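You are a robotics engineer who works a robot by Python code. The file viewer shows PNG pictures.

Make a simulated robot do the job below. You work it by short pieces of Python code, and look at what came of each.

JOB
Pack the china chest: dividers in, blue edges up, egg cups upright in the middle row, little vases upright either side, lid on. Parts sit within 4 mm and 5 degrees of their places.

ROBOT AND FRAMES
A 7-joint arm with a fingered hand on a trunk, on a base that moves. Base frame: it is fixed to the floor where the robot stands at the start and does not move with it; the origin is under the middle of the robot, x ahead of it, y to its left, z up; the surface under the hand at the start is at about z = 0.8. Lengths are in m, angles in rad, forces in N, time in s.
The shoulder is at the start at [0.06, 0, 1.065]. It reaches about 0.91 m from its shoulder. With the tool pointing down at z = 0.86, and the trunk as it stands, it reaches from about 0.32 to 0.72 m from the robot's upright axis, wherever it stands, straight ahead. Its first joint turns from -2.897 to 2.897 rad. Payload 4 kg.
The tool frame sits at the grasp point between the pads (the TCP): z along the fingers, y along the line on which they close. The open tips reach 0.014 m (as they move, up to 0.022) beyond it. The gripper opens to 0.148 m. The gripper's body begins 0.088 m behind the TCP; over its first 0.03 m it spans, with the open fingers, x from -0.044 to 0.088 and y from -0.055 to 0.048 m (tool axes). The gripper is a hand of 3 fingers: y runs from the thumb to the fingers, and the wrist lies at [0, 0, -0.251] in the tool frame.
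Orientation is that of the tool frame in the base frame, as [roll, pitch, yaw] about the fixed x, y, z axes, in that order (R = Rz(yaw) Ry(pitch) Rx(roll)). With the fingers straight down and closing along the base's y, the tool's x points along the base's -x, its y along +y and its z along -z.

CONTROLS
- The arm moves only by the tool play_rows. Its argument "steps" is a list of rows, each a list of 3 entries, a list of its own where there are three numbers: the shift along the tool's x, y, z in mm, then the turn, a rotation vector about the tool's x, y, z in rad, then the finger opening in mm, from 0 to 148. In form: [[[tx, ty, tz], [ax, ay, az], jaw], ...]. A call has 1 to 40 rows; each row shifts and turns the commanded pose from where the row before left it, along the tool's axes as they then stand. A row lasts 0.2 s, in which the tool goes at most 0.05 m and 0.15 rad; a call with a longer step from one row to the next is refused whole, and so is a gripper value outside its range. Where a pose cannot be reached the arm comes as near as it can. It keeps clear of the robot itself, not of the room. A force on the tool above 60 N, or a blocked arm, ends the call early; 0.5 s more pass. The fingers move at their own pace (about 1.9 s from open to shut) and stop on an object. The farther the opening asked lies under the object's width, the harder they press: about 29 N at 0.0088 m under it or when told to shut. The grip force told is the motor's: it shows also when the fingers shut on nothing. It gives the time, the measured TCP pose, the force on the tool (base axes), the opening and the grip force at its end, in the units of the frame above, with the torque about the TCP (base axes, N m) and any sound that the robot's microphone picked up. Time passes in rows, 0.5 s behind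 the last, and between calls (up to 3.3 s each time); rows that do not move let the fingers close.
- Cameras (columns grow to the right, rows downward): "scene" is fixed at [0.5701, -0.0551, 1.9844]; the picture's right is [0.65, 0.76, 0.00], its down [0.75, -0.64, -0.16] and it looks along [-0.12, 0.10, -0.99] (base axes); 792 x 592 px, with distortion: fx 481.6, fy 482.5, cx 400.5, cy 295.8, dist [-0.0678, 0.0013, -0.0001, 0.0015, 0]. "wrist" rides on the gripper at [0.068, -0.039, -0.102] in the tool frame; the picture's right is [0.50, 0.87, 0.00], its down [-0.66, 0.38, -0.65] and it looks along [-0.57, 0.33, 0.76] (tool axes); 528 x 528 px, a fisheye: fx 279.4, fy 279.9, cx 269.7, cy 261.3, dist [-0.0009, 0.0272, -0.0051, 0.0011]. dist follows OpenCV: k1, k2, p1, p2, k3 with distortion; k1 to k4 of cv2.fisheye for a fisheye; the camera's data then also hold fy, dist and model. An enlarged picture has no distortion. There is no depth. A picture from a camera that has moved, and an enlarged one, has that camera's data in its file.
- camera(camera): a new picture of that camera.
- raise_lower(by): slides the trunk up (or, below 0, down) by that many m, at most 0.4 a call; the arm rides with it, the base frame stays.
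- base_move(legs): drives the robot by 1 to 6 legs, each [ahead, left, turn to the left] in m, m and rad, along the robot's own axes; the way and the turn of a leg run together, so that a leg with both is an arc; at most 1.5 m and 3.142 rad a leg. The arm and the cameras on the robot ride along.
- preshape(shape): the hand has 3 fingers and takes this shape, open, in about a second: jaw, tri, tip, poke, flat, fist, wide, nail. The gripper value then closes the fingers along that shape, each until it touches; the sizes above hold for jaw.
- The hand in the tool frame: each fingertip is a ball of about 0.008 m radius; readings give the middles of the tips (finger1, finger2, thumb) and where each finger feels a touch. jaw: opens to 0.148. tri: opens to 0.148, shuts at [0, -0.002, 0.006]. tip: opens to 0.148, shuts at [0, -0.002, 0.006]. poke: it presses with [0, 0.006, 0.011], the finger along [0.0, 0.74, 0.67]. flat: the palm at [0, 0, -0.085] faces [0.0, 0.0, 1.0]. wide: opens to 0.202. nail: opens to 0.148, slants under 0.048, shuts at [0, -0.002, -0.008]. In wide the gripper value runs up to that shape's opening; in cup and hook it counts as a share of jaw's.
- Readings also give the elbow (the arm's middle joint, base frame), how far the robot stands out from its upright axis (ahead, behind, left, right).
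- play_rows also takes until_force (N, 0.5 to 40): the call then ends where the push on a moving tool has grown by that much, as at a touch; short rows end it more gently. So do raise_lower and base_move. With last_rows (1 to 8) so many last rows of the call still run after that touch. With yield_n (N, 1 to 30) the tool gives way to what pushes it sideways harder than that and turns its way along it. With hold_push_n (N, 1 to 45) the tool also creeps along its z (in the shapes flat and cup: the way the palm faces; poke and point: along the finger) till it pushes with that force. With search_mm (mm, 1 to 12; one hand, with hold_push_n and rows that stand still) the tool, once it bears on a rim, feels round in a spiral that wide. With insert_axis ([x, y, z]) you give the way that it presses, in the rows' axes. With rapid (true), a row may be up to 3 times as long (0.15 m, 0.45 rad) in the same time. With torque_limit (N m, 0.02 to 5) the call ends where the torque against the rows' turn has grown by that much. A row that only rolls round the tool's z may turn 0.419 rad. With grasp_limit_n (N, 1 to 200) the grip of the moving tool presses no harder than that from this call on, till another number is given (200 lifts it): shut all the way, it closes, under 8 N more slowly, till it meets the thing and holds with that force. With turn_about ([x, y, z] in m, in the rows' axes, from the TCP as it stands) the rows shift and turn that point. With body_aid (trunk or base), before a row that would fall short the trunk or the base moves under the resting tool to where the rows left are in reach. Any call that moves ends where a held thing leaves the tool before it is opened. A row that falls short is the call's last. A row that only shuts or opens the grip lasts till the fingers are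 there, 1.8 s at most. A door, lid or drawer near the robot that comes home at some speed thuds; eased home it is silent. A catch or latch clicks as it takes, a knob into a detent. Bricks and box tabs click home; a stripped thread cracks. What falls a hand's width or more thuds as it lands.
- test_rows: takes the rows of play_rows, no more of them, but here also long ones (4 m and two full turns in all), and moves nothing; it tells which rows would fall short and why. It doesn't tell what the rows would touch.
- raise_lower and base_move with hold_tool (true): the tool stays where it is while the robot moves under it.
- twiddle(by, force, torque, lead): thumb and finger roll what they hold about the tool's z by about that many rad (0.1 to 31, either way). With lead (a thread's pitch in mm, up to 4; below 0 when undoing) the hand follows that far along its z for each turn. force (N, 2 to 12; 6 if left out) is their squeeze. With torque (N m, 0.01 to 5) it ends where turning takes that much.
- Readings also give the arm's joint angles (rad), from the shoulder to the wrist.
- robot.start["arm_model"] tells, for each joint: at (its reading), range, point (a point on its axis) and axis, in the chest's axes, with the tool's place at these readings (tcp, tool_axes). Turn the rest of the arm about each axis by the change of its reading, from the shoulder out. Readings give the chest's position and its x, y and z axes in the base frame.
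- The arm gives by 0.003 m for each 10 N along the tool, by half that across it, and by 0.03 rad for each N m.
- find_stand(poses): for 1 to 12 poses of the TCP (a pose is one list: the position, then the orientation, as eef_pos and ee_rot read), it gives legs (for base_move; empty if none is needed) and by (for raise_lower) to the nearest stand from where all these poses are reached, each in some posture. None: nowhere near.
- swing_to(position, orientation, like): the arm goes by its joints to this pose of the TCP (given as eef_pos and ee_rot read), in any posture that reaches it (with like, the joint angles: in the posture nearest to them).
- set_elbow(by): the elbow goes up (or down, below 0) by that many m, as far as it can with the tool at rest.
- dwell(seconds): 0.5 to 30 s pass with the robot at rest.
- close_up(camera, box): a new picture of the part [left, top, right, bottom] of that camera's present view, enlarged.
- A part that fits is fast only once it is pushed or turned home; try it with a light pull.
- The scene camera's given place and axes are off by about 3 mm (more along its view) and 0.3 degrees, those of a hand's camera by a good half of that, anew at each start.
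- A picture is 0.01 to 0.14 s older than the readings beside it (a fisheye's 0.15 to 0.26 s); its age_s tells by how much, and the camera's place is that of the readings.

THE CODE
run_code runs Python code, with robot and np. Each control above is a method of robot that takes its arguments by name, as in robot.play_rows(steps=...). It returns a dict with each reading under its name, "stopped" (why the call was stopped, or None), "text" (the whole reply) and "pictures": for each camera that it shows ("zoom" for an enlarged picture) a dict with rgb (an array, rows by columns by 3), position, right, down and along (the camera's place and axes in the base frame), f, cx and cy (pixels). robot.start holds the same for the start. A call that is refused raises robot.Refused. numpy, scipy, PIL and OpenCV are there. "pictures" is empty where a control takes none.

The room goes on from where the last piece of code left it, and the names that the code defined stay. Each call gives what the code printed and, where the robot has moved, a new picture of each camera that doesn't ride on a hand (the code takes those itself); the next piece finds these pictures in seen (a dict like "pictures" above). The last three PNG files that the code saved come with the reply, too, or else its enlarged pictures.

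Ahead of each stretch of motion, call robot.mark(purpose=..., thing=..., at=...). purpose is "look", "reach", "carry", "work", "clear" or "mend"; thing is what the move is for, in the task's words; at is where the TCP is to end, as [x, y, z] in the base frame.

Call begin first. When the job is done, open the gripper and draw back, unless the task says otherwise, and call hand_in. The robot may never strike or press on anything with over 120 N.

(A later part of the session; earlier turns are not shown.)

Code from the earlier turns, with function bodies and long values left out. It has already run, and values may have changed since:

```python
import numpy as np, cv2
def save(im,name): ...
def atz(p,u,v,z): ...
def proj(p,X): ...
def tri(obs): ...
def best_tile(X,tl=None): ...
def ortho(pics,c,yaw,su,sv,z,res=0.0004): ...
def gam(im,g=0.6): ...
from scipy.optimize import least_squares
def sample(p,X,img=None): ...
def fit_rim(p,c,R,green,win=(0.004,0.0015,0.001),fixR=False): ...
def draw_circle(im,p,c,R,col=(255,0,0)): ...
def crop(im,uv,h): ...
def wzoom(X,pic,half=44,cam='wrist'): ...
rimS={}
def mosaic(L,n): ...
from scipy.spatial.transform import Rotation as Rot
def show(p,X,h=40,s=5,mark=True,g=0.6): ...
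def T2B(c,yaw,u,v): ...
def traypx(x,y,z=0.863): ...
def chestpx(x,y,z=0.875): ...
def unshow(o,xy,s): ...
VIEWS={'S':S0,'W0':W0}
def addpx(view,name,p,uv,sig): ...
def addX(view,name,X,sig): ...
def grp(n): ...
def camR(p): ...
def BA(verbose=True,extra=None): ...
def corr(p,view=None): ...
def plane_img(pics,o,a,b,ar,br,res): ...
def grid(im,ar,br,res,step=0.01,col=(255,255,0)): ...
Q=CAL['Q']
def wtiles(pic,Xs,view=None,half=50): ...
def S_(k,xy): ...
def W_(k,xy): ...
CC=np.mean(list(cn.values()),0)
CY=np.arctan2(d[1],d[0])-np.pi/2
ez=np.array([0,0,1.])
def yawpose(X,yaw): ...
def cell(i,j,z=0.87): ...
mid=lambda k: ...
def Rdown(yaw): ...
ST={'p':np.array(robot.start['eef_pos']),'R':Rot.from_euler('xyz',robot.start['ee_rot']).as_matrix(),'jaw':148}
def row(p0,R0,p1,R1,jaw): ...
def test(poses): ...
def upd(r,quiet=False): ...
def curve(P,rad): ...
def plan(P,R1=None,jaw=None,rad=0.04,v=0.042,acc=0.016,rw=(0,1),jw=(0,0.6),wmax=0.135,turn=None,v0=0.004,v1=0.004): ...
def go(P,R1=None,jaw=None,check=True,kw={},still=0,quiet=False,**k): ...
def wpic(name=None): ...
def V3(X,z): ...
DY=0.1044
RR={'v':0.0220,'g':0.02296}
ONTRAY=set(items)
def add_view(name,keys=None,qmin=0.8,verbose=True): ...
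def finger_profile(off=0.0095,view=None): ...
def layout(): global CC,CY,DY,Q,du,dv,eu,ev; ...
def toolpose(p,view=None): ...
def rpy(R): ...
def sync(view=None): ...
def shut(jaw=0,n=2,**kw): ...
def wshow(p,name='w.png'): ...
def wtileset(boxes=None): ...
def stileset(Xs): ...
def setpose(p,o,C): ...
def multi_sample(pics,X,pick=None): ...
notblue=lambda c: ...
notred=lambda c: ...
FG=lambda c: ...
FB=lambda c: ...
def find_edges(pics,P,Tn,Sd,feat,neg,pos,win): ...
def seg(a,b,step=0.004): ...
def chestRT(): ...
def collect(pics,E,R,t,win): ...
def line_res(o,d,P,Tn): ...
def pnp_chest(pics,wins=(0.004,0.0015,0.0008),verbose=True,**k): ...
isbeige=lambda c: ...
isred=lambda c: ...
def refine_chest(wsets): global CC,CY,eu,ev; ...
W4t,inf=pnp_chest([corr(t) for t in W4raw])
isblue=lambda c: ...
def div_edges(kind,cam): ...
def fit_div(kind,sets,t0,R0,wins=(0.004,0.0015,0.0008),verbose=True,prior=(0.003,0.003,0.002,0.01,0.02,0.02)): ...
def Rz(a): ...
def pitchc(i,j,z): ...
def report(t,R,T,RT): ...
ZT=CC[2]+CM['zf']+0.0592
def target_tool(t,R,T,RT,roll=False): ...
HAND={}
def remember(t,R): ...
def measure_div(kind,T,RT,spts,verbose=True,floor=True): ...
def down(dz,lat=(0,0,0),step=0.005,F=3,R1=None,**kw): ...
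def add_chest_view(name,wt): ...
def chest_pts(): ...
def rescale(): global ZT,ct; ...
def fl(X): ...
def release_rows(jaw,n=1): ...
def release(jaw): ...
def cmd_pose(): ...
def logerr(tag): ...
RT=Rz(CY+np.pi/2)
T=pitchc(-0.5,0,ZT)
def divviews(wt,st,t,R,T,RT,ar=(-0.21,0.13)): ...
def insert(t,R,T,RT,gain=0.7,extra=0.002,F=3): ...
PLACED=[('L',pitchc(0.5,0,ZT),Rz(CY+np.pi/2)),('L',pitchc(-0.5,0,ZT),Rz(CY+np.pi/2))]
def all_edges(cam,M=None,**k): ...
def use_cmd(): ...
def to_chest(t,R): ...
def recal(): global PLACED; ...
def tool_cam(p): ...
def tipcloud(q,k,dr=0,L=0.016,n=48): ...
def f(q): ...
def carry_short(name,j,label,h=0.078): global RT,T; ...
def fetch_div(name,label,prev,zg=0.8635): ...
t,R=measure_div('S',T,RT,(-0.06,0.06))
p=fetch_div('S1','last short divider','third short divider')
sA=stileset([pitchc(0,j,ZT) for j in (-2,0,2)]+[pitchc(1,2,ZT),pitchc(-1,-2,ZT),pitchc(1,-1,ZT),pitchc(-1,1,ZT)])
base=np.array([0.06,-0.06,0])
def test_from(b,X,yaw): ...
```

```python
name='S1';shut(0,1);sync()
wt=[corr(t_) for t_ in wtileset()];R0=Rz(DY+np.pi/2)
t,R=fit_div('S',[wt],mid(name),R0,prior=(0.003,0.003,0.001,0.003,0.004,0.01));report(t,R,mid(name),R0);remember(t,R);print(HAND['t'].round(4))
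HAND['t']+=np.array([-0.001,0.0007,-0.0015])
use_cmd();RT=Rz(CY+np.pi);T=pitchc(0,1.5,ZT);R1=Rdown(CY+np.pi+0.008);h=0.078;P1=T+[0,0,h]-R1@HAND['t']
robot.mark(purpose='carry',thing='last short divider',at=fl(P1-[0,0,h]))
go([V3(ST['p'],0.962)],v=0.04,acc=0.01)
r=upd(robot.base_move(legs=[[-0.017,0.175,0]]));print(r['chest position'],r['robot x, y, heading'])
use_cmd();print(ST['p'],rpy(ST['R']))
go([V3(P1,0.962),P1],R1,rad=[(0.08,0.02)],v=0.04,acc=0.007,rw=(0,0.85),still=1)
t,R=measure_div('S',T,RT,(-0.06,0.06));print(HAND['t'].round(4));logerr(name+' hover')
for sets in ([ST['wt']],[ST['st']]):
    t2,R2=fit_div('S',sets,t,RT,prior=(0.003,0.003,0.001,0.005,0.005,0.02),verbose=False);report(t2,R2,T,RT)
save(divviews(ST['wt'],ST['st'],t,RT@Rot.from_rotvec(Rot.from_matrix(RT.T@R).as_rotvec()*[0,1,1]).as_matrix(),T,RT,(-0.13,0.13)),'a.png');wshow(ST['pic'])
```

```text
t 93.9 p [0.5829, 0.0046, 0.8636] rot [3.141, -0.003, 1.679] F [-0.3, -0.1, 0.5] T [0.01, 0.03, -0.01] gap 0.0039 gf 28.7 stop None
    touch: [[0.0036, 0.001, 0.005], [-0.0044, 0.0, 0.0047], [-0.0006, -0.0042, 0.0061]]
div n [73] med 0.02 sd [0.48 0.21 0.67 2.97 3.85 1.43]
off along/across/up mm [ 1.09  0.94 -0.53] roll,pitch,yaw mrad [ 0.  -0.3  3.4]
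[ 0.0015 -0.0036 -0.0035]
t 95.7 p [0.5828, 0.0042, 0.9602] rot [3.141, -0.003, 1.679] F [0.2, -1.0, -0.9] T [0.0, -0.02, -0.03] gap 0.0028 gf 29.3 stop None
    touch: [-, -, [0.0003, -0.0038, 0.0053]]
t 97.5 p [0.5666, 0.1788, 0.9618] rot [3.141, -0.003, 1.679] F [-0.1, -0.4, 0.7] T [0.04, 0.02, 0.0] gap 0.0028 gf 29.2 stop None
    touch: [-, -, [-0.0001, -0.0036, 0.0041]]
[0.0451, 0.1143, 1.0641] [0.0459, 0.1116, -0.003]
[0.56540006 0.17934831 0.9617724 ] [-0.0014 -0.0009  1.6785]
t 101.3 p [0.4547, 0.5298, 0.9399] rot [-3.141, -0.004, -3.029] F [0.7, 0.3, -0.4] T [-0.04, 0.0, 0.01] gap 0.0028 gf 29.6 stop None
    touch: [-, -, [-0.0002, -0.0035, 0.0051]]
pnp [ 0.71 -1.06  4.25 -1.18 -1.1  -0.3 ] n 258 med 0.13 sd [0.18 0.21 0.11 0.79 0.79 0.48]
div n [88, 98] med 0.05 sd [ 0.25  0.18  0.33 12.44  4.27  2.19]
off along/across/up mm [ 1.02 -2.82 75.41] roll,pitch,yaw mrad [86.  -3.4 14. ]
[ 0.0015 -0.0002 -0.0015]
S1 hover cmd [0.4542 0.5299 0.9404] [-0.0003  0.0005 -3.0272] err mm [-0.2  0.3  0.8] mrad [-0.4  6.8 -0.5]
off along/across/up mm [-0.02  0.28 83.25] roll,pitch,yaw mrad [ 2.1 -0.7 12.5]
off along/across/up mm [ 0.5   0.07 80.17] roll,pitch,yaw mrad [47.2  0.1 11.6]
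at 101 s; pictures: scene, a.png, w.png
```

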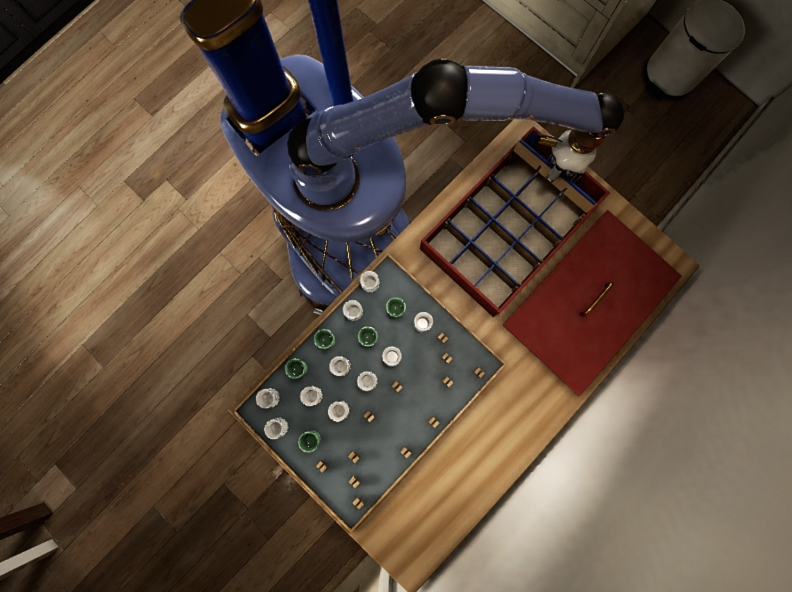

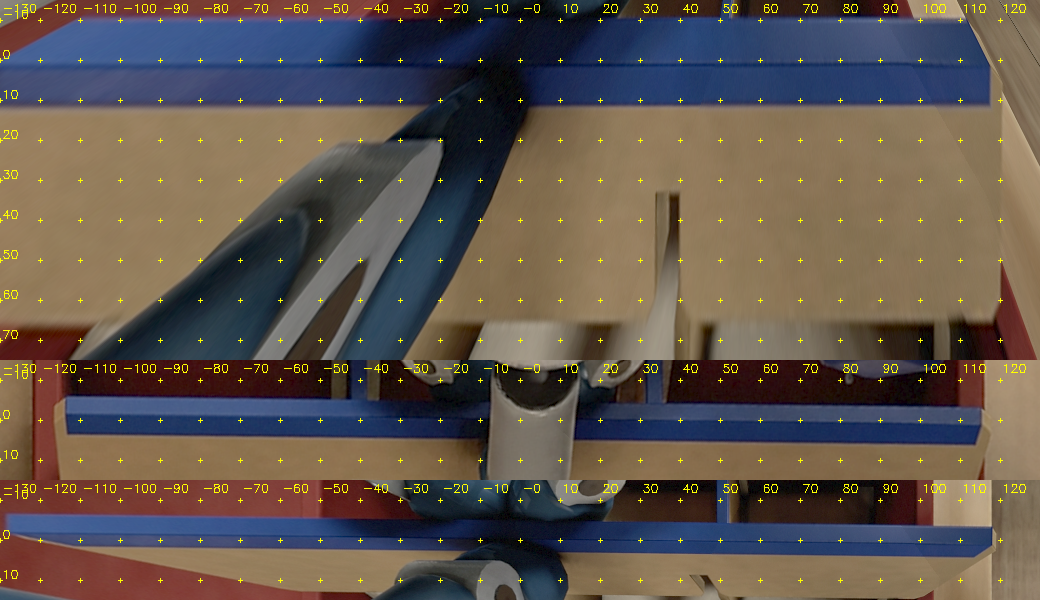

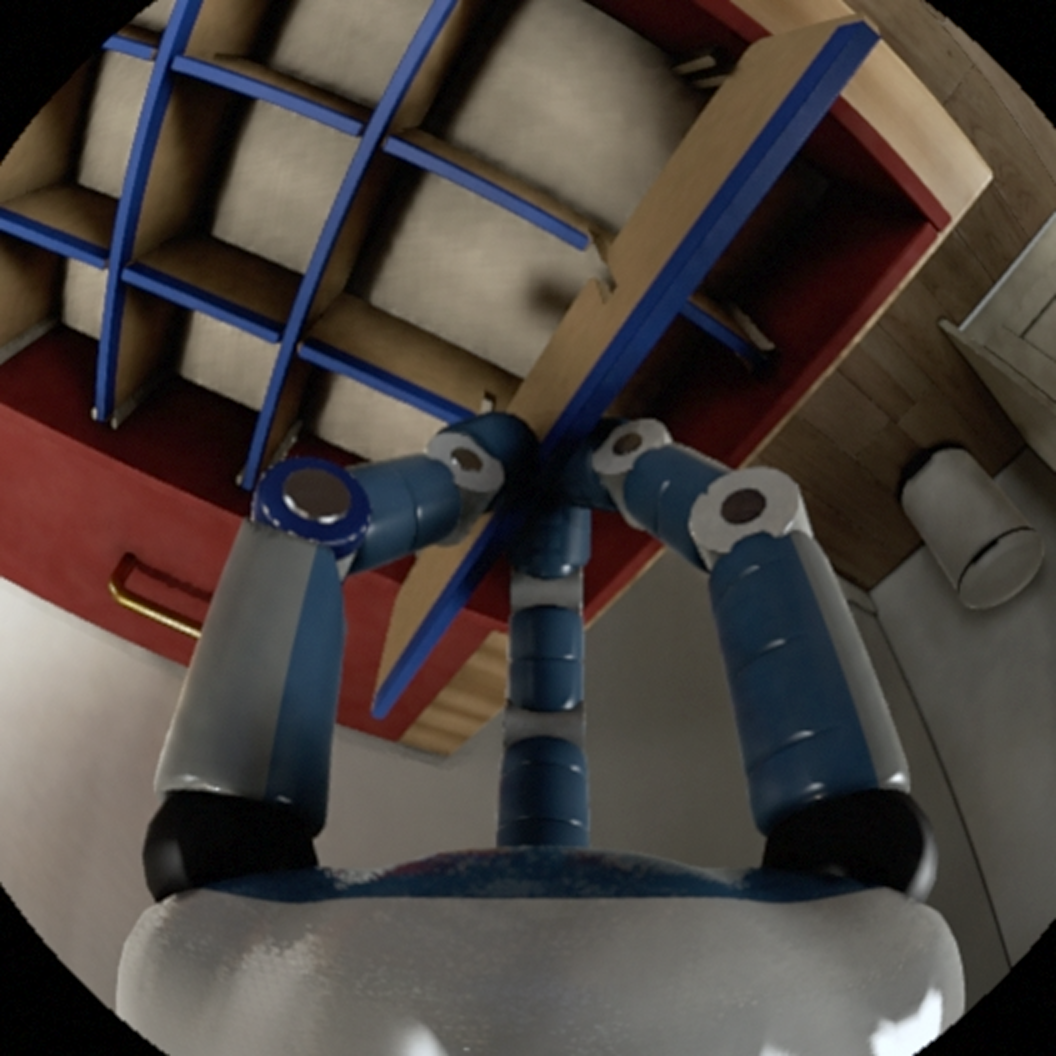

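```python
print(ST['pic']['age_s'],ST['st'][0]['age_s'])
for h in (0.0796,0.0832):
    t2,R2=fit_div('S',[ST['st']],T+[0,0,h],RT,prior=(0.003,0.003,0.0001,0.002,0.002,0.02),wins=(0.003,0.001));report(t2,R2,T,RT)
tw,Rw=fit_div('S',[ST['wt']],T+[0,0,0.083],RT,prior=(0.003,0.003,0.003,0.002,0.005,0.02));report(tw,Rw,T,RT)
save(divviews(ST['wt'],ST['st'],tw,Rw,T,RT,(-0.13,0.13)),'a.png')
save(gam(ST['st'][0]['rgb']),'s.png')
```

```text
0.187 0.038
div n [98] med 0.1 sd [0.13 0.08 0.1  2.4  2.   1.38]
off along/across/up mm [ 0.52 -0.04 79.61] roll,pitch,yaw mrad [ 0.7 -0.1 11.6]
div n [98] med 0.1 sd [0.25 0.08 0.1  2.31 2.08 1.41]
off along/across/up mm [ 0.36  1.98 83.19] roll,pitch,yaw mrad [ 0.6  0.3 11.4]
div n [101] med 0.05 sd [0.52 0.14 0.39 2.09 5.25 1.94]
off along/across/up mm [-0.11  0.32 83.31] roll,pitch,yaw mrad [ 0.4 -1.7 12.9]
at 101 s; pictures: a.png, s.png
```

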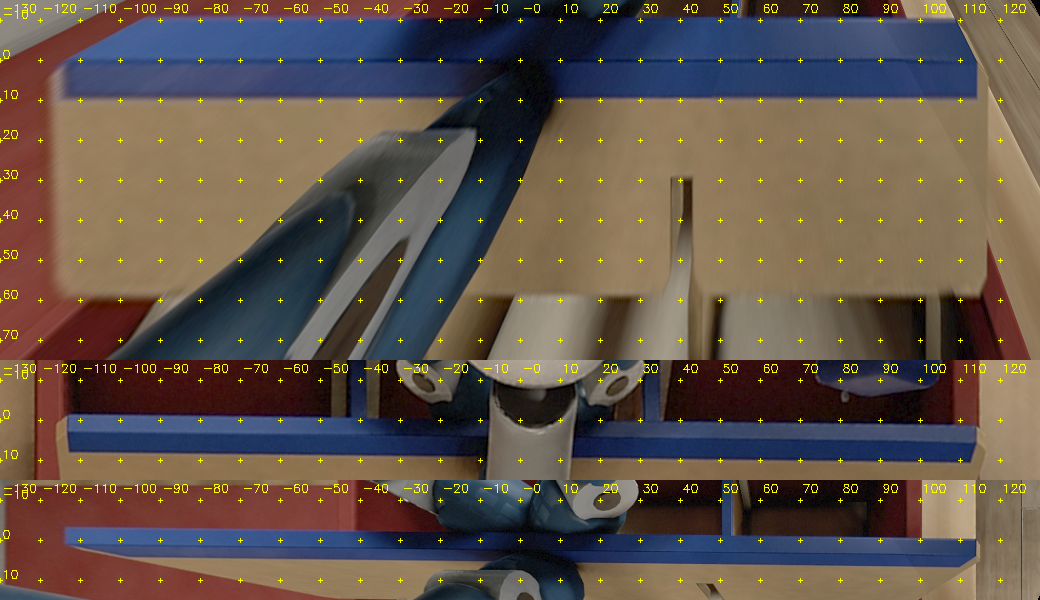

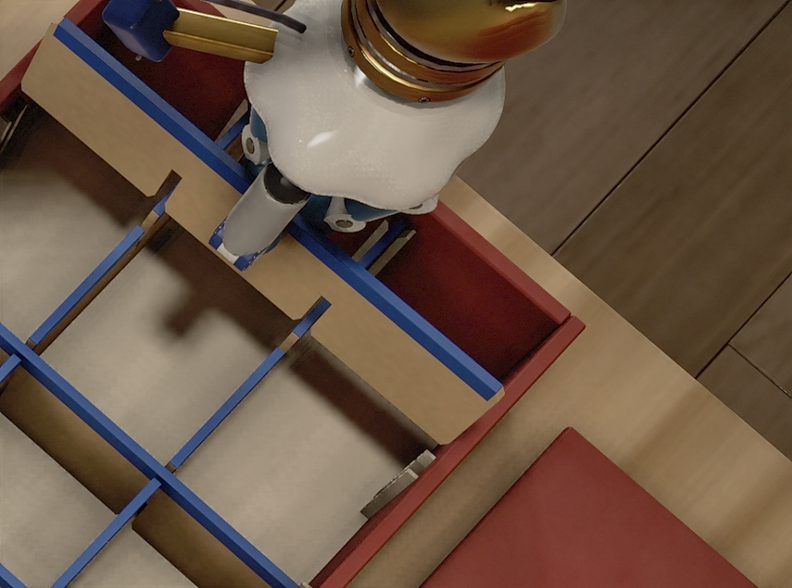

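```python
t=T+RT@np.array([0.0003,0.0001,0.0798]);R=RT@Rot.from_rotvec([0,-0.001,0.012]).as_matrix();remember(t,R)
r=insert(t,R,T,RT,gain=1.0,F=4,extra=0.002)
sync();wt,inf=pnp_chest([corr(t_) for t_ in wtileset()]);ST['wt']=wt
t,R=fit_div('S',[wt],T,RT,prior=(0.003,0.003,0.003,0.002,0.005,0.02));report(t,R,T,RT);wshow(ST['pic'])
```

```text
t 105.5 p [0.4551, 0.5292, 0.862] rot [3.139, -0.004, -3.035] F [-0.8, 0.4, 1.0] T [0.0, 0.06, 0.0] gap 0.003 gf 29.3 stop stopped in row 17: the force on the tool changed by as much as was asked; the commanded pose now lies on the row's line, as far along as the tool got
    touch: [-, -, [-0.0001, -0.0043, 0.0051]]
pnp [ 0.35  0.66  0.42 -1.99  2.79 -0.54] n 173 med 0.06 sd [0.13 0.18 0.12 0.95 1.08 0.67]
div n [87] med 0.04 sd [2.61 0.45 1.25 2.02 5.19 1.99]
off along/across/up mm [ 3.55 -0.49  2.5 ] roll,pitch,yaw mrad [ 0.2 -1.2 -0.3]
at 105 s; pictures: scene, w.png
```

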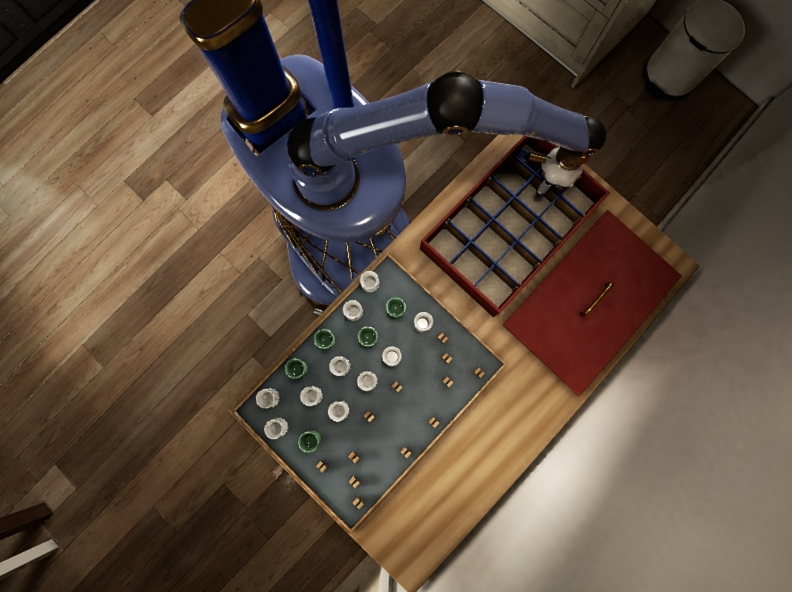

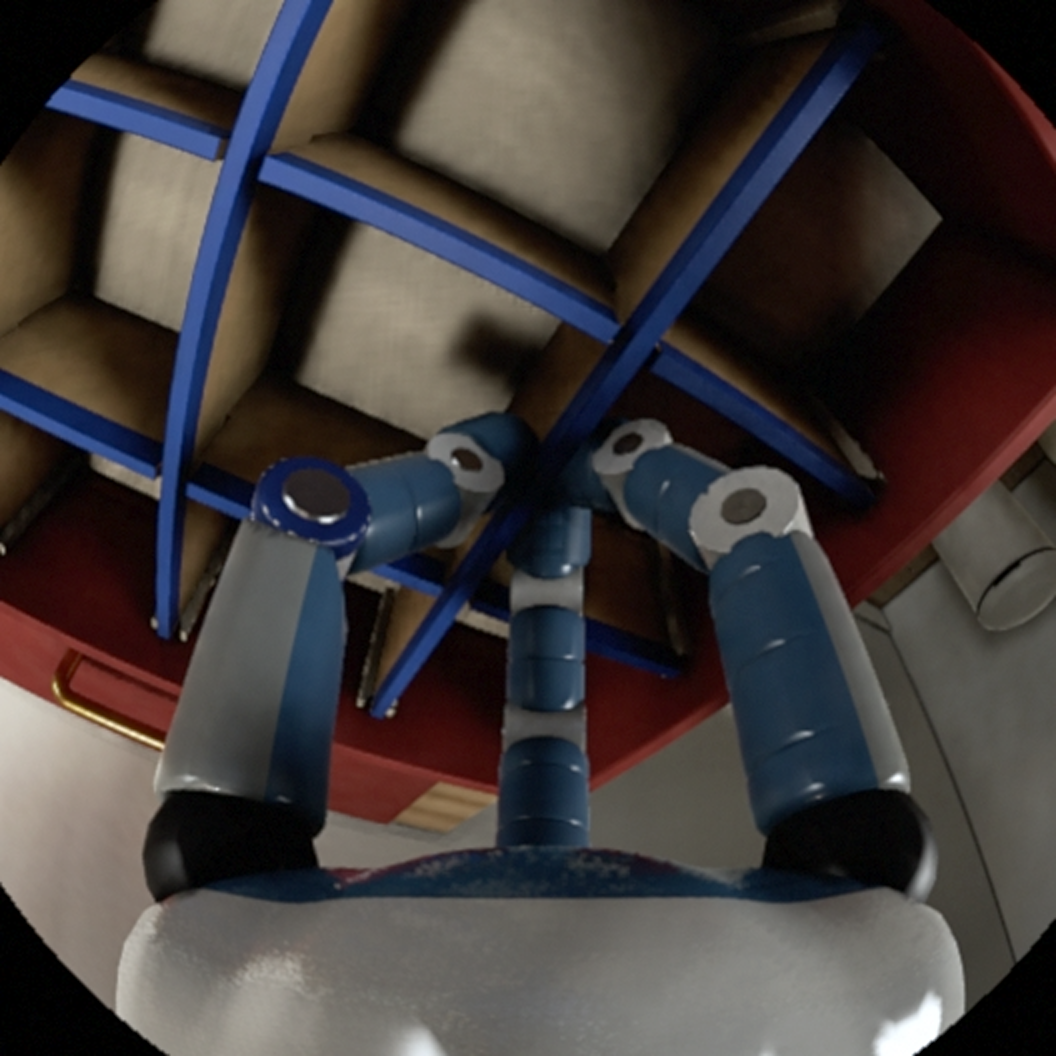

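```python
st=stileset([T+RT[:,0]*s for s in (-0.06,0.06)]+[pitchc(0,j,ZT) for j in (-1.5,-0.3)])
t,R=fit_div('S',[wt,st],T,RT,prior=(0.001,0.001,0.003,0.002,0.005,0.02));report(t,R,T,RT)
for j in (-1.5,-.5,.5,1.5):
    Tj=pitchc(0,j,ZT);t2,R2=fit_div('S',[st],Tj,RT,prior=(0.003,0.003,0.0001,0.002,0.002,0.02),wins=(0.003,0.001),verbose=False);report(t2,R2,Tj,RT)
# finger clearance round each cup in the tray, by the direction of the thumb
def finger_pts(th,r):
    an=np.linspace(0,2*np.pi,36);P=[]
    for k in range(3):
        a=th+k*2*np.pi/3;e=np.array([np.cos(a),np.sin(a)]);l=np.array([-e[1],e[0]])
        P.append((r+6.5e-3+0.0135*np.cos(an))[:,None]*e+(0.0108*np.sin(an))[:,None]*l)
    return np.vstack(P)
def clearance(k,th,left,r=0.036):
    P=finger_pts(th,r)+Q[k][:2]
    return min([np.linalg.norm(P-Q[o][:2],axis=1).min()-0.023 for o in left if o!=k]+[0.05])
left=set(ONTRAY)
for k in ['g1','g2','g3','g4','g5']:
    print(k,Q[k].round(4),[int(1000*clearance(k,np.radians(a)+CY,left)) for a in range(0,120,10)])
```

```text
div n [84, 73] med 0.05 sd [ 0.23  0.22  0.44 12.51  5.14  2.42]
off along/across/up mm [-0.4  -2.24 -1.91] roll,pitch,yaw mrad [48.7  5.1 -3.5]
off along/across/up mm [ 0.09 -0.57  0.01] roll,pitch,yaw mrad [ 0.7 -0.2 -0.8]
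off along/across/up mm [ 0.53 -0.44  0.01] roll,pitch,yaw mrad [ 0.5 -0.2 -1.1]
off along/across/up mm [-0.16  0.24  0.01] roll,pitch,yaw mrad [ 0.8 -0.2 -0.9]
off along/across/up mm [-0.26 -1.    0.  ] roll,pitch,yaw mrad [ 0.5 -0.  -1.2]
g1 [0.4447 0.043  0.8651] [-1, -5, -5, -2, 3, 10, 11, 13, 17, 19, 11, 4]
g2 [ 0.4548 -0.0516  0.8651] [-6, -6, -2, -2, -5, -5, -1, 4, 11, 10, 3, -2]
g3 [ 0.393  -0.1337  0.8651] [-1, 4, 11, 16, 17, 21, 17, 10, 3, -2, -5, -5]
g4 [ 0.403  -0.2282  0.8651] [-1, 4, 11, 16, 17, 21, 17, 10, 3, -2, -5, -5]
g5 [ 0.5525 -0.3078  0.8651] [21, 23, 24, 27, 27, 20, 13, 8, 5, 6, 9, 14]
at 105 s; pictures: 769_zoom.png, 770_zoom.png, 771_zoom.png
```

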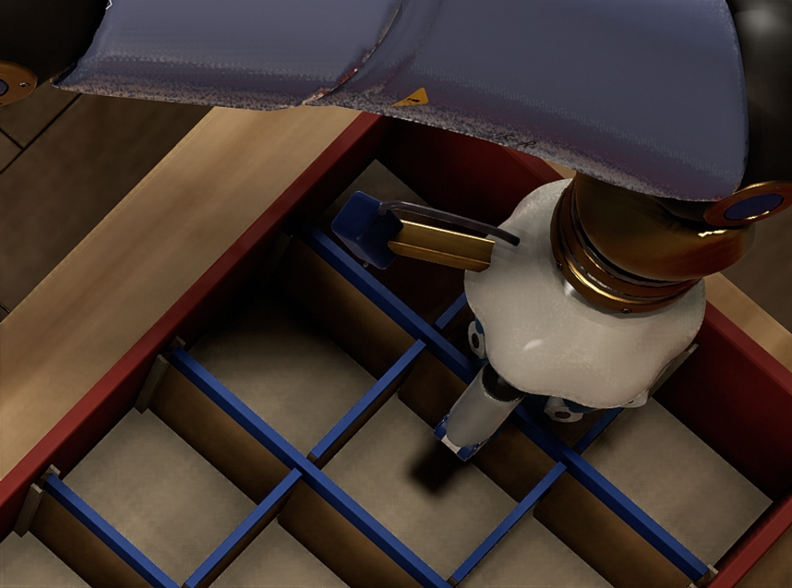

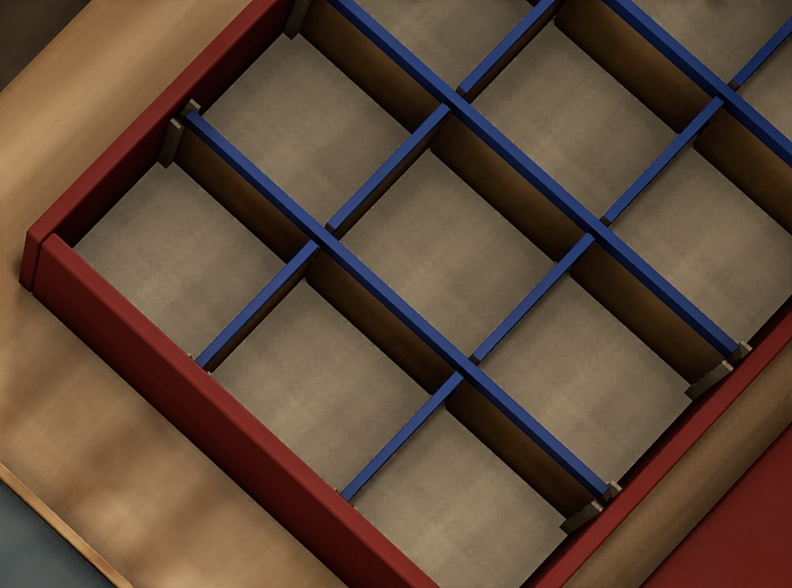

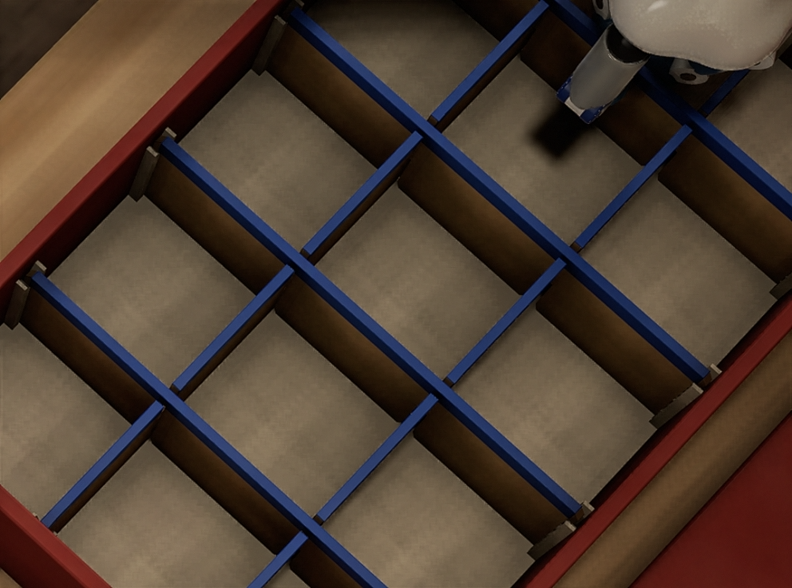

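```python
PLACED.append(('S',T.copy(),RT.copy()))
SH=np.array([0.104,0.115])
def azim(X): return np.arctan2(X[1]-SH[1],X[0]-SH[0])
def wrap(a): return (a+np.pi)%(2*np.pi)-np.pi
def pick_yaw(k,pref=2.35):
    best=None
    for a in range(0,360,5):
        th=np.radians(a)+CY;psi=th-np.pi/2;c=clearance(k,th,ONTRAY)
        cost=abs(wrap(psi-azim(Q[k])-pref))+150*max(0,0.011-c)
        if best is None or cost<best[0]: best=(cost,psi,c,a)
    return best[1:]
def reach_item(k,label,zrim=0.0062,jaw=56,side=0.0,zc=0.935):
    psi,c,a=pick_yaw(k);print(k,'thumb',a,'clearance',round(c*1e3,1))
    g=V3(Q[k],Q[k][2]+zrim);robot.mark(purpose='reach',thing=label,at=fl(g))
    up0=ST['p']+ST['R'][:,1]*side
    L=np.linalg.norm((g-up0)[:2])+2*zc-g[2]-up0[2]
    go([V3(up0,zc),V3(g,zc),g],psi,jaw,rad=[(0.04,0.07),(0.07,0.035)],v=0.042,acc=0.007,rw=(0.05/L,1-0.06/L),jw=(0.05/L,0.6),still=1)
    return sync()
robot.mark(purpose='clear',thing='last short divider',at=fl(ST['p']+ez*0.06))
release(17);use_cmd()
p=reach_item('g1','egg cup',side=0.002);logerr('g1');wshow(p);print(ST['r']['fingertips'])
save(finger_profile(0.0085),'fing.png')
```

```text
t 106.8 p [0.4552, 0.5293, 0.8616] rot [3.139, -0.004, -3.035] F [0.1, -0.7, -0.9] T [0.02, 0.03, -0.04] gap 0.0166 gf 0.0 stop None
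g1 thumb 205 clearance 20.7
t 111.1 p [0.444, 0.043, 0.8704] rot [-3.14, 0.0, 2.117] F [-0.4, -0.2, -0.6] T [-0.01, 0.0, 0.01] gap 0.0553 gf 0.0 stop None
g1 cmd [0.4444 0.0433 0.8709] [ 0.0002 -0.0003  2.1131] err mm [-0.1 -0.5  0.9] mrad [-2.2  0.8  5. ]
[[0.0305, 0.0182, 0.0058], [-0.0309, 0.018, 0.006], [0.0007, -0.036, 0.0063]]
at 111 s; pictures: scene, w.png, fing.png
```

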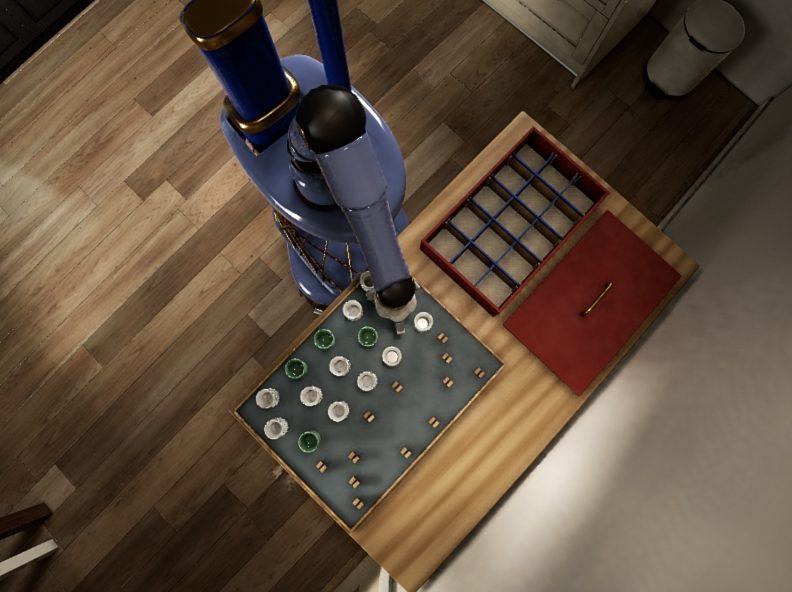

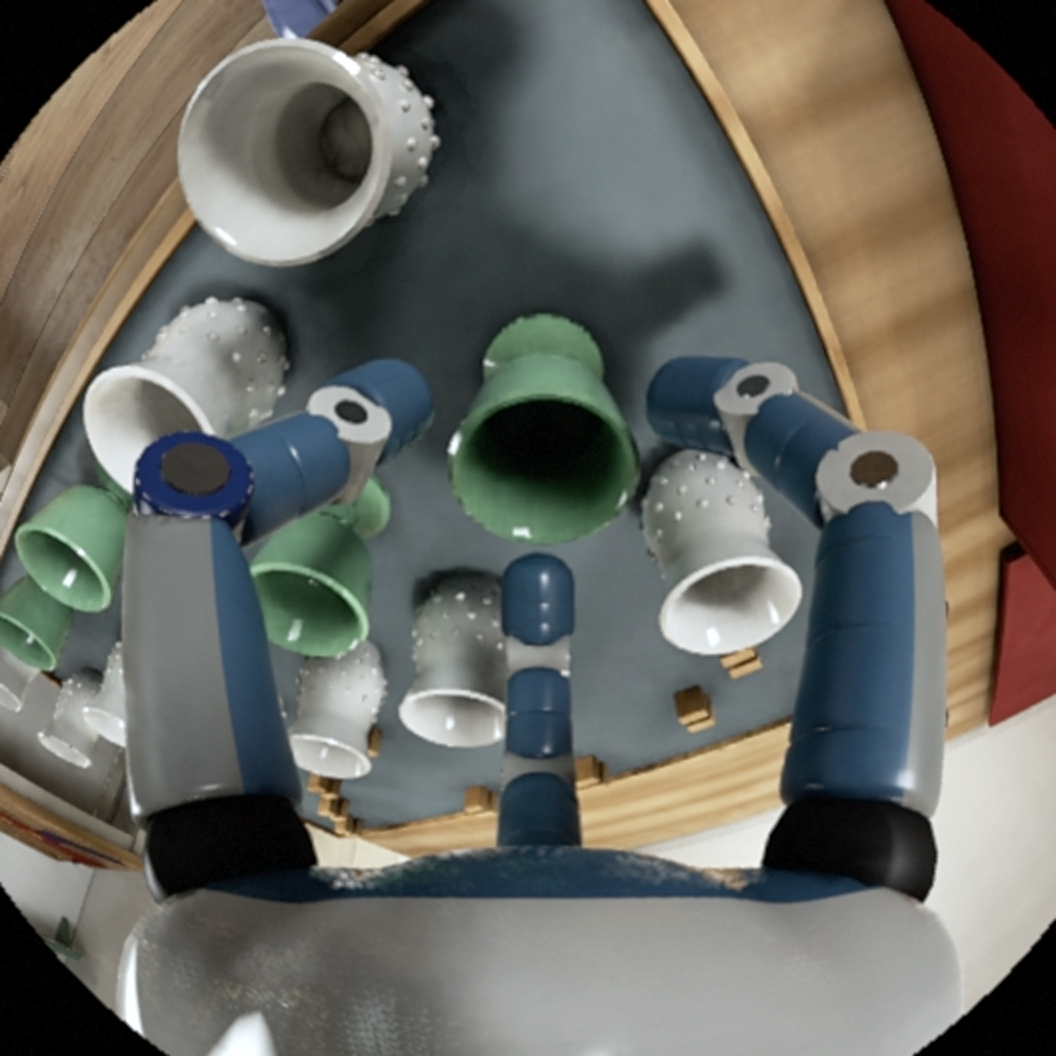

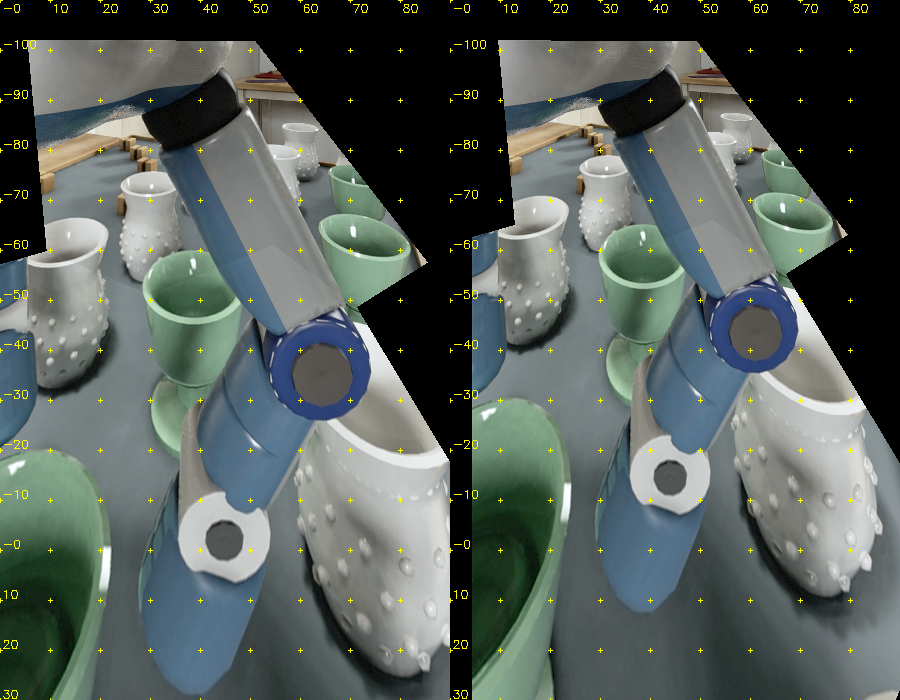

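```python
def rim_in_tool(kind,c0=(0,0,0.006),draw=True):
    """rim centre in the tool frame, from the wrist camera (the rim taken as square to the tool)"""
    z=robot.close_up(camera='wrist',box=[200,150,340,290])['pictures']['zoom'];zt=tool_cam(z)
    c=np.array(c0,float);R0=RR[kind]*SC
    for it in range(3):
        c2,R,q=fit_rim(zt,c,R0,kind=='g',win=(0.003,0.0012,0.0007) if it==0 else (0.0007,))
        o=zt['position'];c=o+(c2-o)*R0/R
    im=gam(z['rgb'],0.7).copy();draw_circle(im,zt,c,R0)
    return c,q,im,z
# rim radii at the present calibration
rr={'v':[],'g':[]}
for k,(t_,c_,R_) in rimS.items():
    c,R,q=fit_rim(corr(t_),Q[k],R_,k[0]=='g');rr[k[0]].append(R)
RR={k:float(np.median(v)) for k,v in rr.items()};SC=1.0;print(RR)
c,q,im,z=rim_in_tool('g');print((c*1e3).round(2),q,'expected',(ST['R'].T@(Q['g1']-ST['p'])*1e3).round(2))
VIEWS['W10']=ST['pic'];add_view('W10',qmin=0.75)
FZ2=[tool_cam(robot.close_up(camera='wrist',box=b)['pictures']['zoom']) for b in ([150,160,238,248],[305,160,393,248],[226,255,314,343])]
tp=np.array(ST['r']['fingertips']);L=[im]
for z,k in zip(FZ2,(2,0,1)):
    i2=gam(z['rgb'],0.55).copy();u,v=proj(z,tp[k])[0];rad=z['f']*0.008/np.linalg.norm(tp[k]-z['position'])
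    cv2.circle(i2,(int(u),int(v)),int(rad),(255,255,0),1);L.append(i2)
save(mosaic(L,2),'fing.png')
```

```text
{'v': 0.022028664357520794, 'g': 0.023028228840753357}
[-1.31  1.93  9.17] 0.7388888888888889 expected [-0.09  0.47  6.68]
g1 [0.3 0.5] 22.47 0.75 False | g2 [0.6 0.6] 23.23 0.79 True | g3 [0.3 0.4] 23.16 0.78 True | g5 [-1.6  0.7] 22.31 0.26 False | v1 [0.3 1.3] 22.01 0.87 True | v10 [ 0.8 -1.8] 22.2 0.53 False | v2 [0.4 1.2] 22.08 0.68 False | v3 [0.8 1.3] 22.09 1.0 True | v4 [1.2 0.7] 22.32 0.67 False | v5 [2.8 1.6] 22.17 0.38 False | v6 [ 1.2 -0.7] 22.72 0.59 False | v7 [ 2.3 -1.1] 23.56 0.49 False | v8 [-1.6  1.4] 21.48 0.36 False | added 4
at 111 s; pictures: fing.png
```

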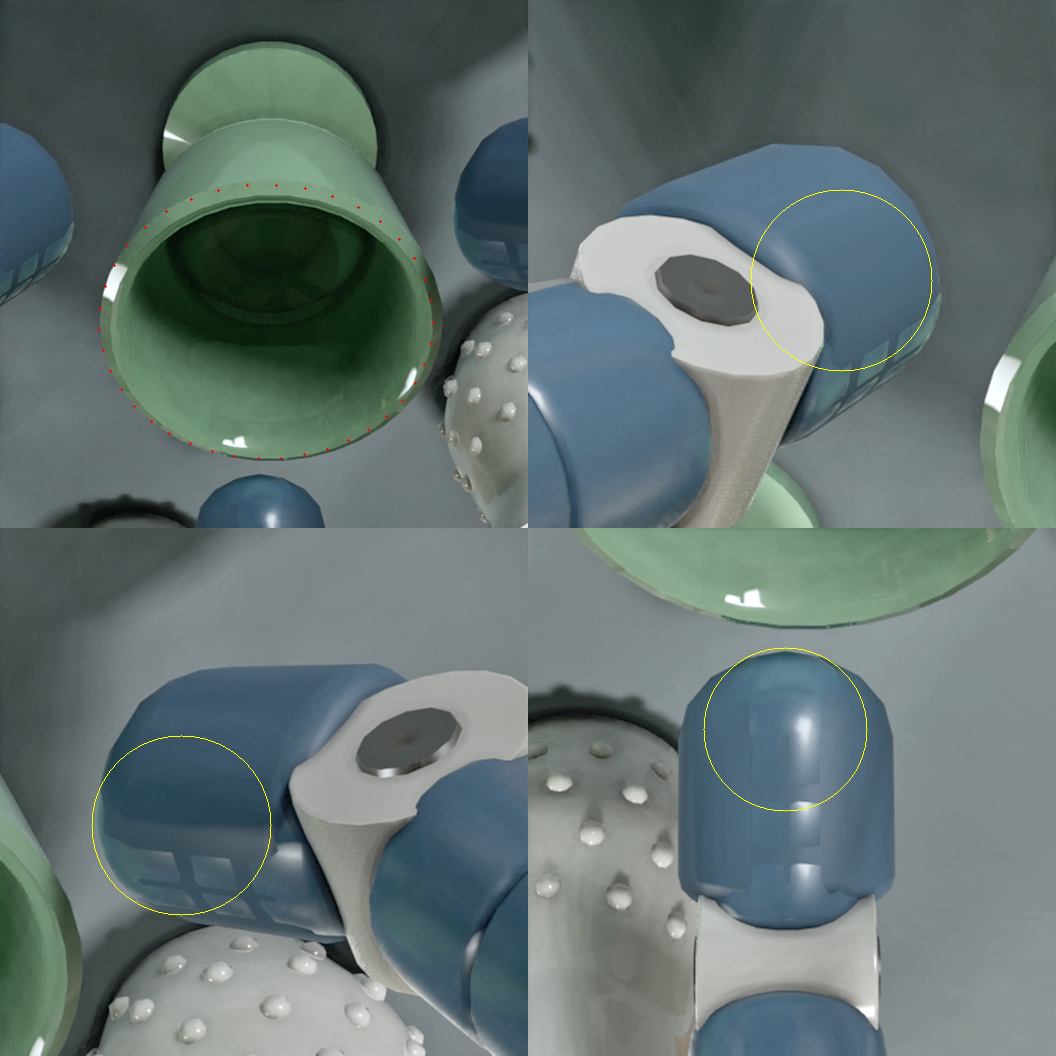

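```python
def fit_item(pics,c0,kind,R=np.eye(3),wins=(0.003,0.001,0.0005),free_ri=False,zfix=False,Ro=None):
    """centre of the rim's top face. R: axes whose z is the item's up direction"""
    c=np.array(c0,float);Ro=Ro or RO[kind];Ri=RI[kind];o=pics[0]['position'];zc=c[2]
    grn=lambda v:v[...,1]-0.5*(v[...,0]+v[...,2]);anyc=lambda v:np.isfinite(v[...,0])
    for w in wins:
        d=R.T@(c-o);a0=np.arctan2(d[1],d[0]);D=[]
        for rad,an,sg in ((Ro,a0+np.radians(np.arange(-84,85,3)),1),(Ri,a0+np.pi+np.radians(np.arange(-66,67,3)),-1)):
            U=np.stack([np.cos(an),np.sin(an),0*an],1)@R.T;Tn=np.stack([-np.sin(an),np.cos(an),0*an],1)@R.T
            if sg>0: feat=(lambda v:-grn(v)) if kind=='g' else (lambda v:-v.min(-1)*0.5-v[...,2]*0.5)
            else: feat=(lambda v:v[...,1]) if kind=='g' else (lambda v:v.mean(-1))
            dd,ok=find_edges(pics,c+rad*U,Tn,U,feat,anyc,anyc,w);D.append((U[ok],Tn[ok],dd[ok]))
        def f(x):
            cc=x[:3];ri=x[3] if free_ri else Ri
            return np.concatenate([line_res(o,D[0][2],cc+Ro*D[0][0],D[0][1])/0.00012,line_res(o,D[1][2],cc+ri*D[1][0],D[1][1])/0.00012,(cc-c0)/0.004,[(x[3]-Ri)/0.002],[(cc[2]-zc)/0.00002 if zfix else 0]])
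        s=least_squares(f,np.r_[c,Ri],x_scale=0.001,loss='cauchy');c=s.x[:3];Ri=s.x[3]
    n0=len(D[0][0]);n1=len(D[1][0]);ok=abs(s.fun)<1.5
    return c,Ri,(round(ok[:n0].sum()/57,2),round(ok[n0:n0+n1].sum()/45,2))
RO={'g':0.0230,'v':0.0220};RI={'g':0.0212,'v':0.0202}
FLIP=np.diag([1,-1,-1.])
def item_in_tool(kind,c0=(0,0,0.006),**k):
    z=robot.close_up(camera='wrist',box=[200,150,340,290])['pictures']['zoom'];zt=tool_cam(z)
    c,Ri,q=fit_item([zt],c0,kind,FLIP,**k)
    im=gam(z['rgb'],0.7).copy();draw_circle(im,zt,c,RO[kind]);draw_circle(im,zt,c,Ri,(255,255,0))
    return c,Ri,q,im
c,Ri,q,im=item_in_tool('g',free_ri=True);print((c*1e3).round(2),Ri,q)
# the same from the scene camera for cups seen from above
for k in ['g2','g3','g4','g5','v4','v5','v6','v2']:
    t_=corr(rimS[k][0]);cs,Ri_,q=fit_item([t_],Q[k]+[0,0,0.001],k[0],free_ri=True,zfix=True,wins=(0.001,0.0005));print(k,((cs-Q[k])*1e3).round(2),round(Ri_*1e3,2),q)
save(cv2.resize(im,None,fx=1.6,fy=1.6),'fing.png')
```

```text
[1.23 1.24 6.28] 0.019623516222007014 (np.float64(0.88), np.float64(0.98))
g2 [ 0.05 -0.01  1.  ] 22.18 (np.float64(0.88), np.float64(0.56))
g3 [0.13 0.07 1.  ] 21.26 (np.float64(0.61), np.float64(0.22))
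g4 [0.08 0.18 1.  ] 21.26 (np.float64(0.95), np.float64(0.58))
g5 [0.02 0.18 1.  ] 19.94 (np.float64(1.0), np.float64(0.87))
v4 [0.02 0.01 1.  ] 21.19 (np.float64(1.0), np.float64(0.78))
v5 [0.08 0.06 1.  ] 20.38 (np.float64(1.0), np.float64(0.49))
v6 [0.09 0.07 1.  ] 20.44 (np.float64(1.0), np.float64(0.67))
v2 [0.17 0.07 1.  ] 20.35 (np.float64(1.0), np.float64(0.13))
at 111 s; pictures: fing.png
```

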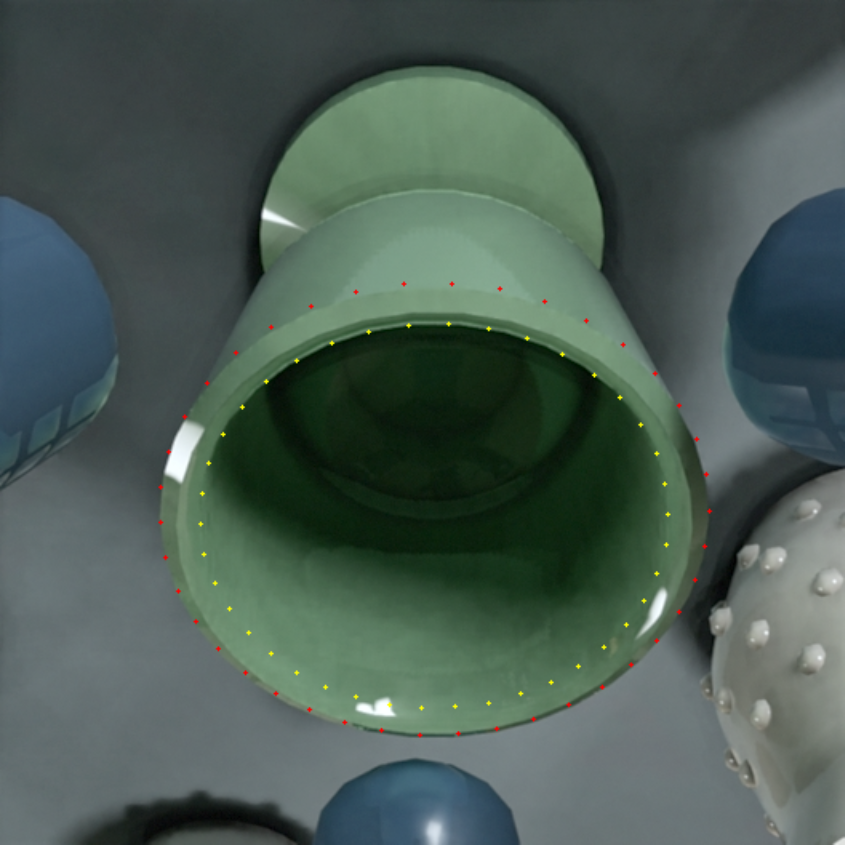

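```python
RI['g']=0.0196
r=shut(0,1,grasp_limit_n=9);print(r['text']);sync()
c,Ri,q,im=item_in_tool('g');print((c*1e3).round(2),Ri,q)
z=robot.close_up(camera='wrist',box=[170,140,370,340])['pictures']['zoom']
save(np.hstack([im,gam(z['rgb'],0.7)]),'fing.png')
```

```text
t 112.4 p [0.4456, 0.0454, 0.8717] rot [-3.138, -0.001, 2.11] F [0.4, 0.0, 0.9] T [0.02, 0.01, 0.0] gap 0.0389 gf 8.9 stop None
    touch: [[0.0207, 0.0116, 0.0086], [-0.0199, 0.011, 0.0068], [0.0001, -0.0213, 0.0077]]
time_s: 112.4
eef_pos: [0.4456, 0.0454, 0.8717]
ee_rot: [-3.138, -0.001, 2.11]
contact_force: [0.4, 0.0, 0.9]
mean force: [-0.18, -0.07, 0.41]
wrist_torque: [0.02, 0.01, 0.0]
finger_gap: 0.0389
gripper_force: 8.9
shape: jaw
fingertips: [[0.0243, 0.0135, 0.0055], [-0.0243, 0.0139, 0.0063], [-0.0004, -0.0253, 0.0053]]
touch: [[0.0207, 0.0116, 0.0086], [-0.0199, 0.011, 0.0068], [0.0001, -0.0213, 0.0077]]
joint angles: [0.063, 0.323, -0.157, 2.243, 0.086, 0.585, -0.822]
elbow: [0.244, 0.1006, 1.3729]
joints allow a turn about the tool's z of: [4.712, -3.316]
trunk travel left (down, up): [-0.5, 0.09]
robot x, y, heading: [0.046, 0.1113, -0.003]
stands out: [0.464, 0.334, 0.329, 0.318]
chest position: [0.0441, 0.114, 1.0639]
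chest axes: [[1.0, 0.0002, 0.0], [-0.0002, 1.0, -0.0001], [0.0, 0.0001, 1.0]]
[1.1  0.79 6.45] 0.0196 (np.float64(0.82), np.float64(0.87))
at 112 s; pictures: scene, fing.png
```

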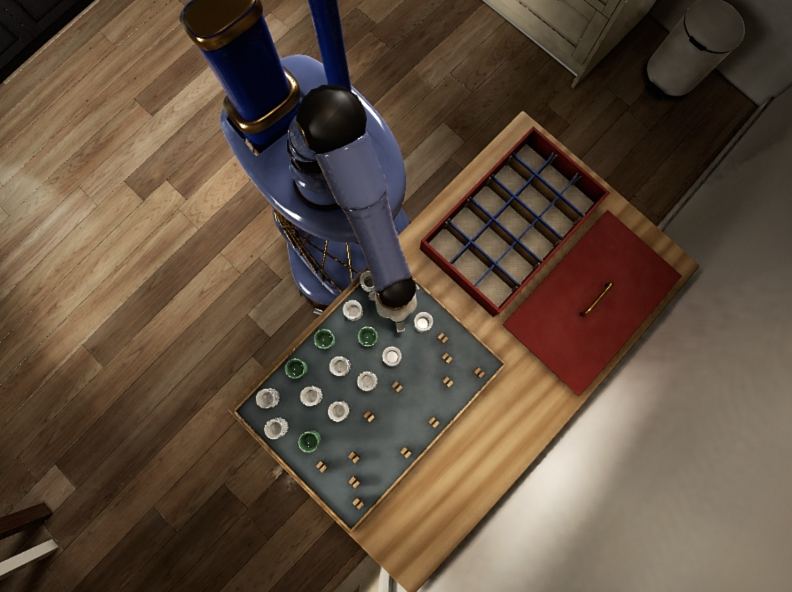

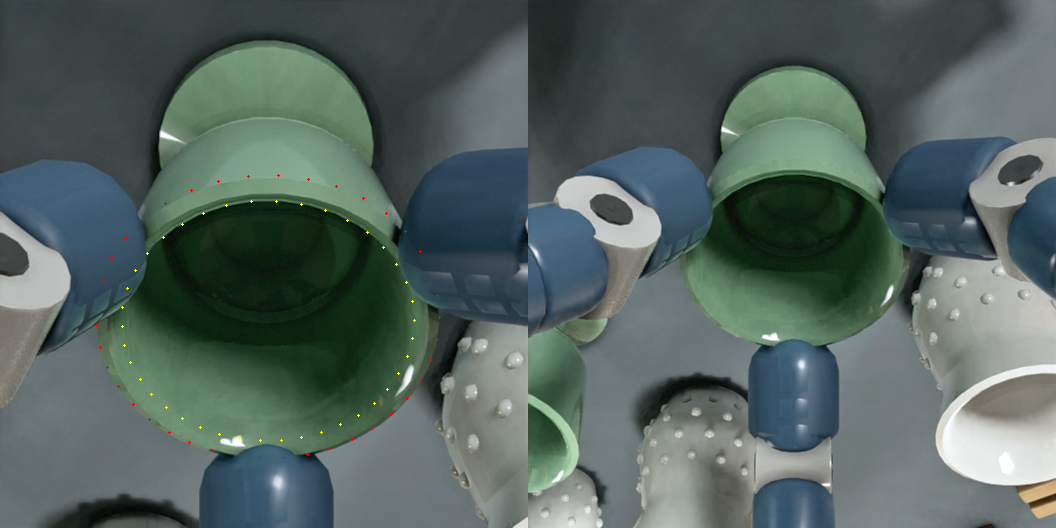

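```python
def place_yaw(i,j,pref=2.35):
    if i==0 and abs(j)<2: opts=range(15,360,30)
    elif i==0: opts=[90,210,330] if j<0 else [30,150,270]
    elif abs(j)<2: opts=[0,120,240] if i<0 else [60,180,300]
    else: a=int(np.degrees(np.arctan2(j/2,i)));opts=[a%360,(a+120)%360,(a+240)%360]
    X=pitchc(i,j,0);a=min(opts,key=lambda a:abs(wrap(np.radians(a)+CY-np.pi/2-azim(X)-pref)))
    return np.radians(a)+CY-np.pi/2,a
def carry_item(kind,i,j,c,label,ztcp,zc=0.962):
    use_cmd();psi,a=place_yaw(i,j);R1=Rdown(psi);P1=V3(pitchc(i,j,0)-R1@np.array([c[0],c[1],0]),ztcp);print('thumb',a)
    robot.mark(purpose='carry',thing=label,at=fl(P1))
    L=np.linalg.norm((P1-ST['p'])[:2])+2*zc-P1[2]-ST['p'][2]
    go([V3(ST['p'],zc),V3(P1,zc),P1],R1,rad=[(0.025,0.05),(0.045,0.02)],v=0.04,acc=0.007,rw=(0.06/L,1-0.06/L),still=1)
def look_item(kind,i,j,c0):
    sync();c,Ri,q,im=item_in_tool(kind,c0);raw=wtileset();wt,inf=pnp_chest([corr(t_) for t_ in raw],floor=False,guides=False)
    tc=tool_cam(raw[0]);Rw=camR(wt[0])@camR(tc).T;pw=wt[0]['position']-Rw@tc['position']
    X=pw+Rw@c;d=chestRT()[0].T@(X-pitchc(i,j,ZT));ST['true']=(pw,Rw);ST['wt']=wt
    print('in hand',(c*1e3).round(2),q,'| rim from cell centre/divider top',(d*1e3).round(2),'| tcp above divider top',round((pw[2]-ZT)*1e3,2),'tilt',rpy(Rw)[:2])
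    return c,d,im
c0=c.copy()
carry_item('g',0,2,c0,'egg cup',0.8885)
c,d,im=look_item('g',0,2,c0);logerr('g1 hover');wshow(ST['pic']);save(im,'fing.png')
```

```text
thumb 270
t 114.5 p [0.4465, 0.1348, 0.9629] rot [-3.136, 0.007, 2.293] F [-0.3, 0.4, -0.4] T [-0.03, 0.0, -0.04] gap 0.0209 gf 0.1 stop stopped in row 9: the held thing left the tool; the commanded pose is now the measured one
pnp [-0.04 -1.02  0.56 -1.13 -1.51  0.56] n 222 med 0.12 sd [0.37 0.28 0.33 1.06 1.41 0.79]
in hand [ 2.05 -1.25  8.79] (np.float64(0.0), np.float64(0.07)) | rim from cell centre/divider top [ -50.85 -430.97   87.87] | tcp above divider top 96.67 tilt [0.0032 0.0079]
g1 hover cmd [0.4463 0.1341 0.9627] [0.0041 0.0073 2.2902] err mm [1.1 0.5 0.9] mrad [-0.   2.1  2.3]
at 115 s; pictures: scene, w.png, fing.png
```

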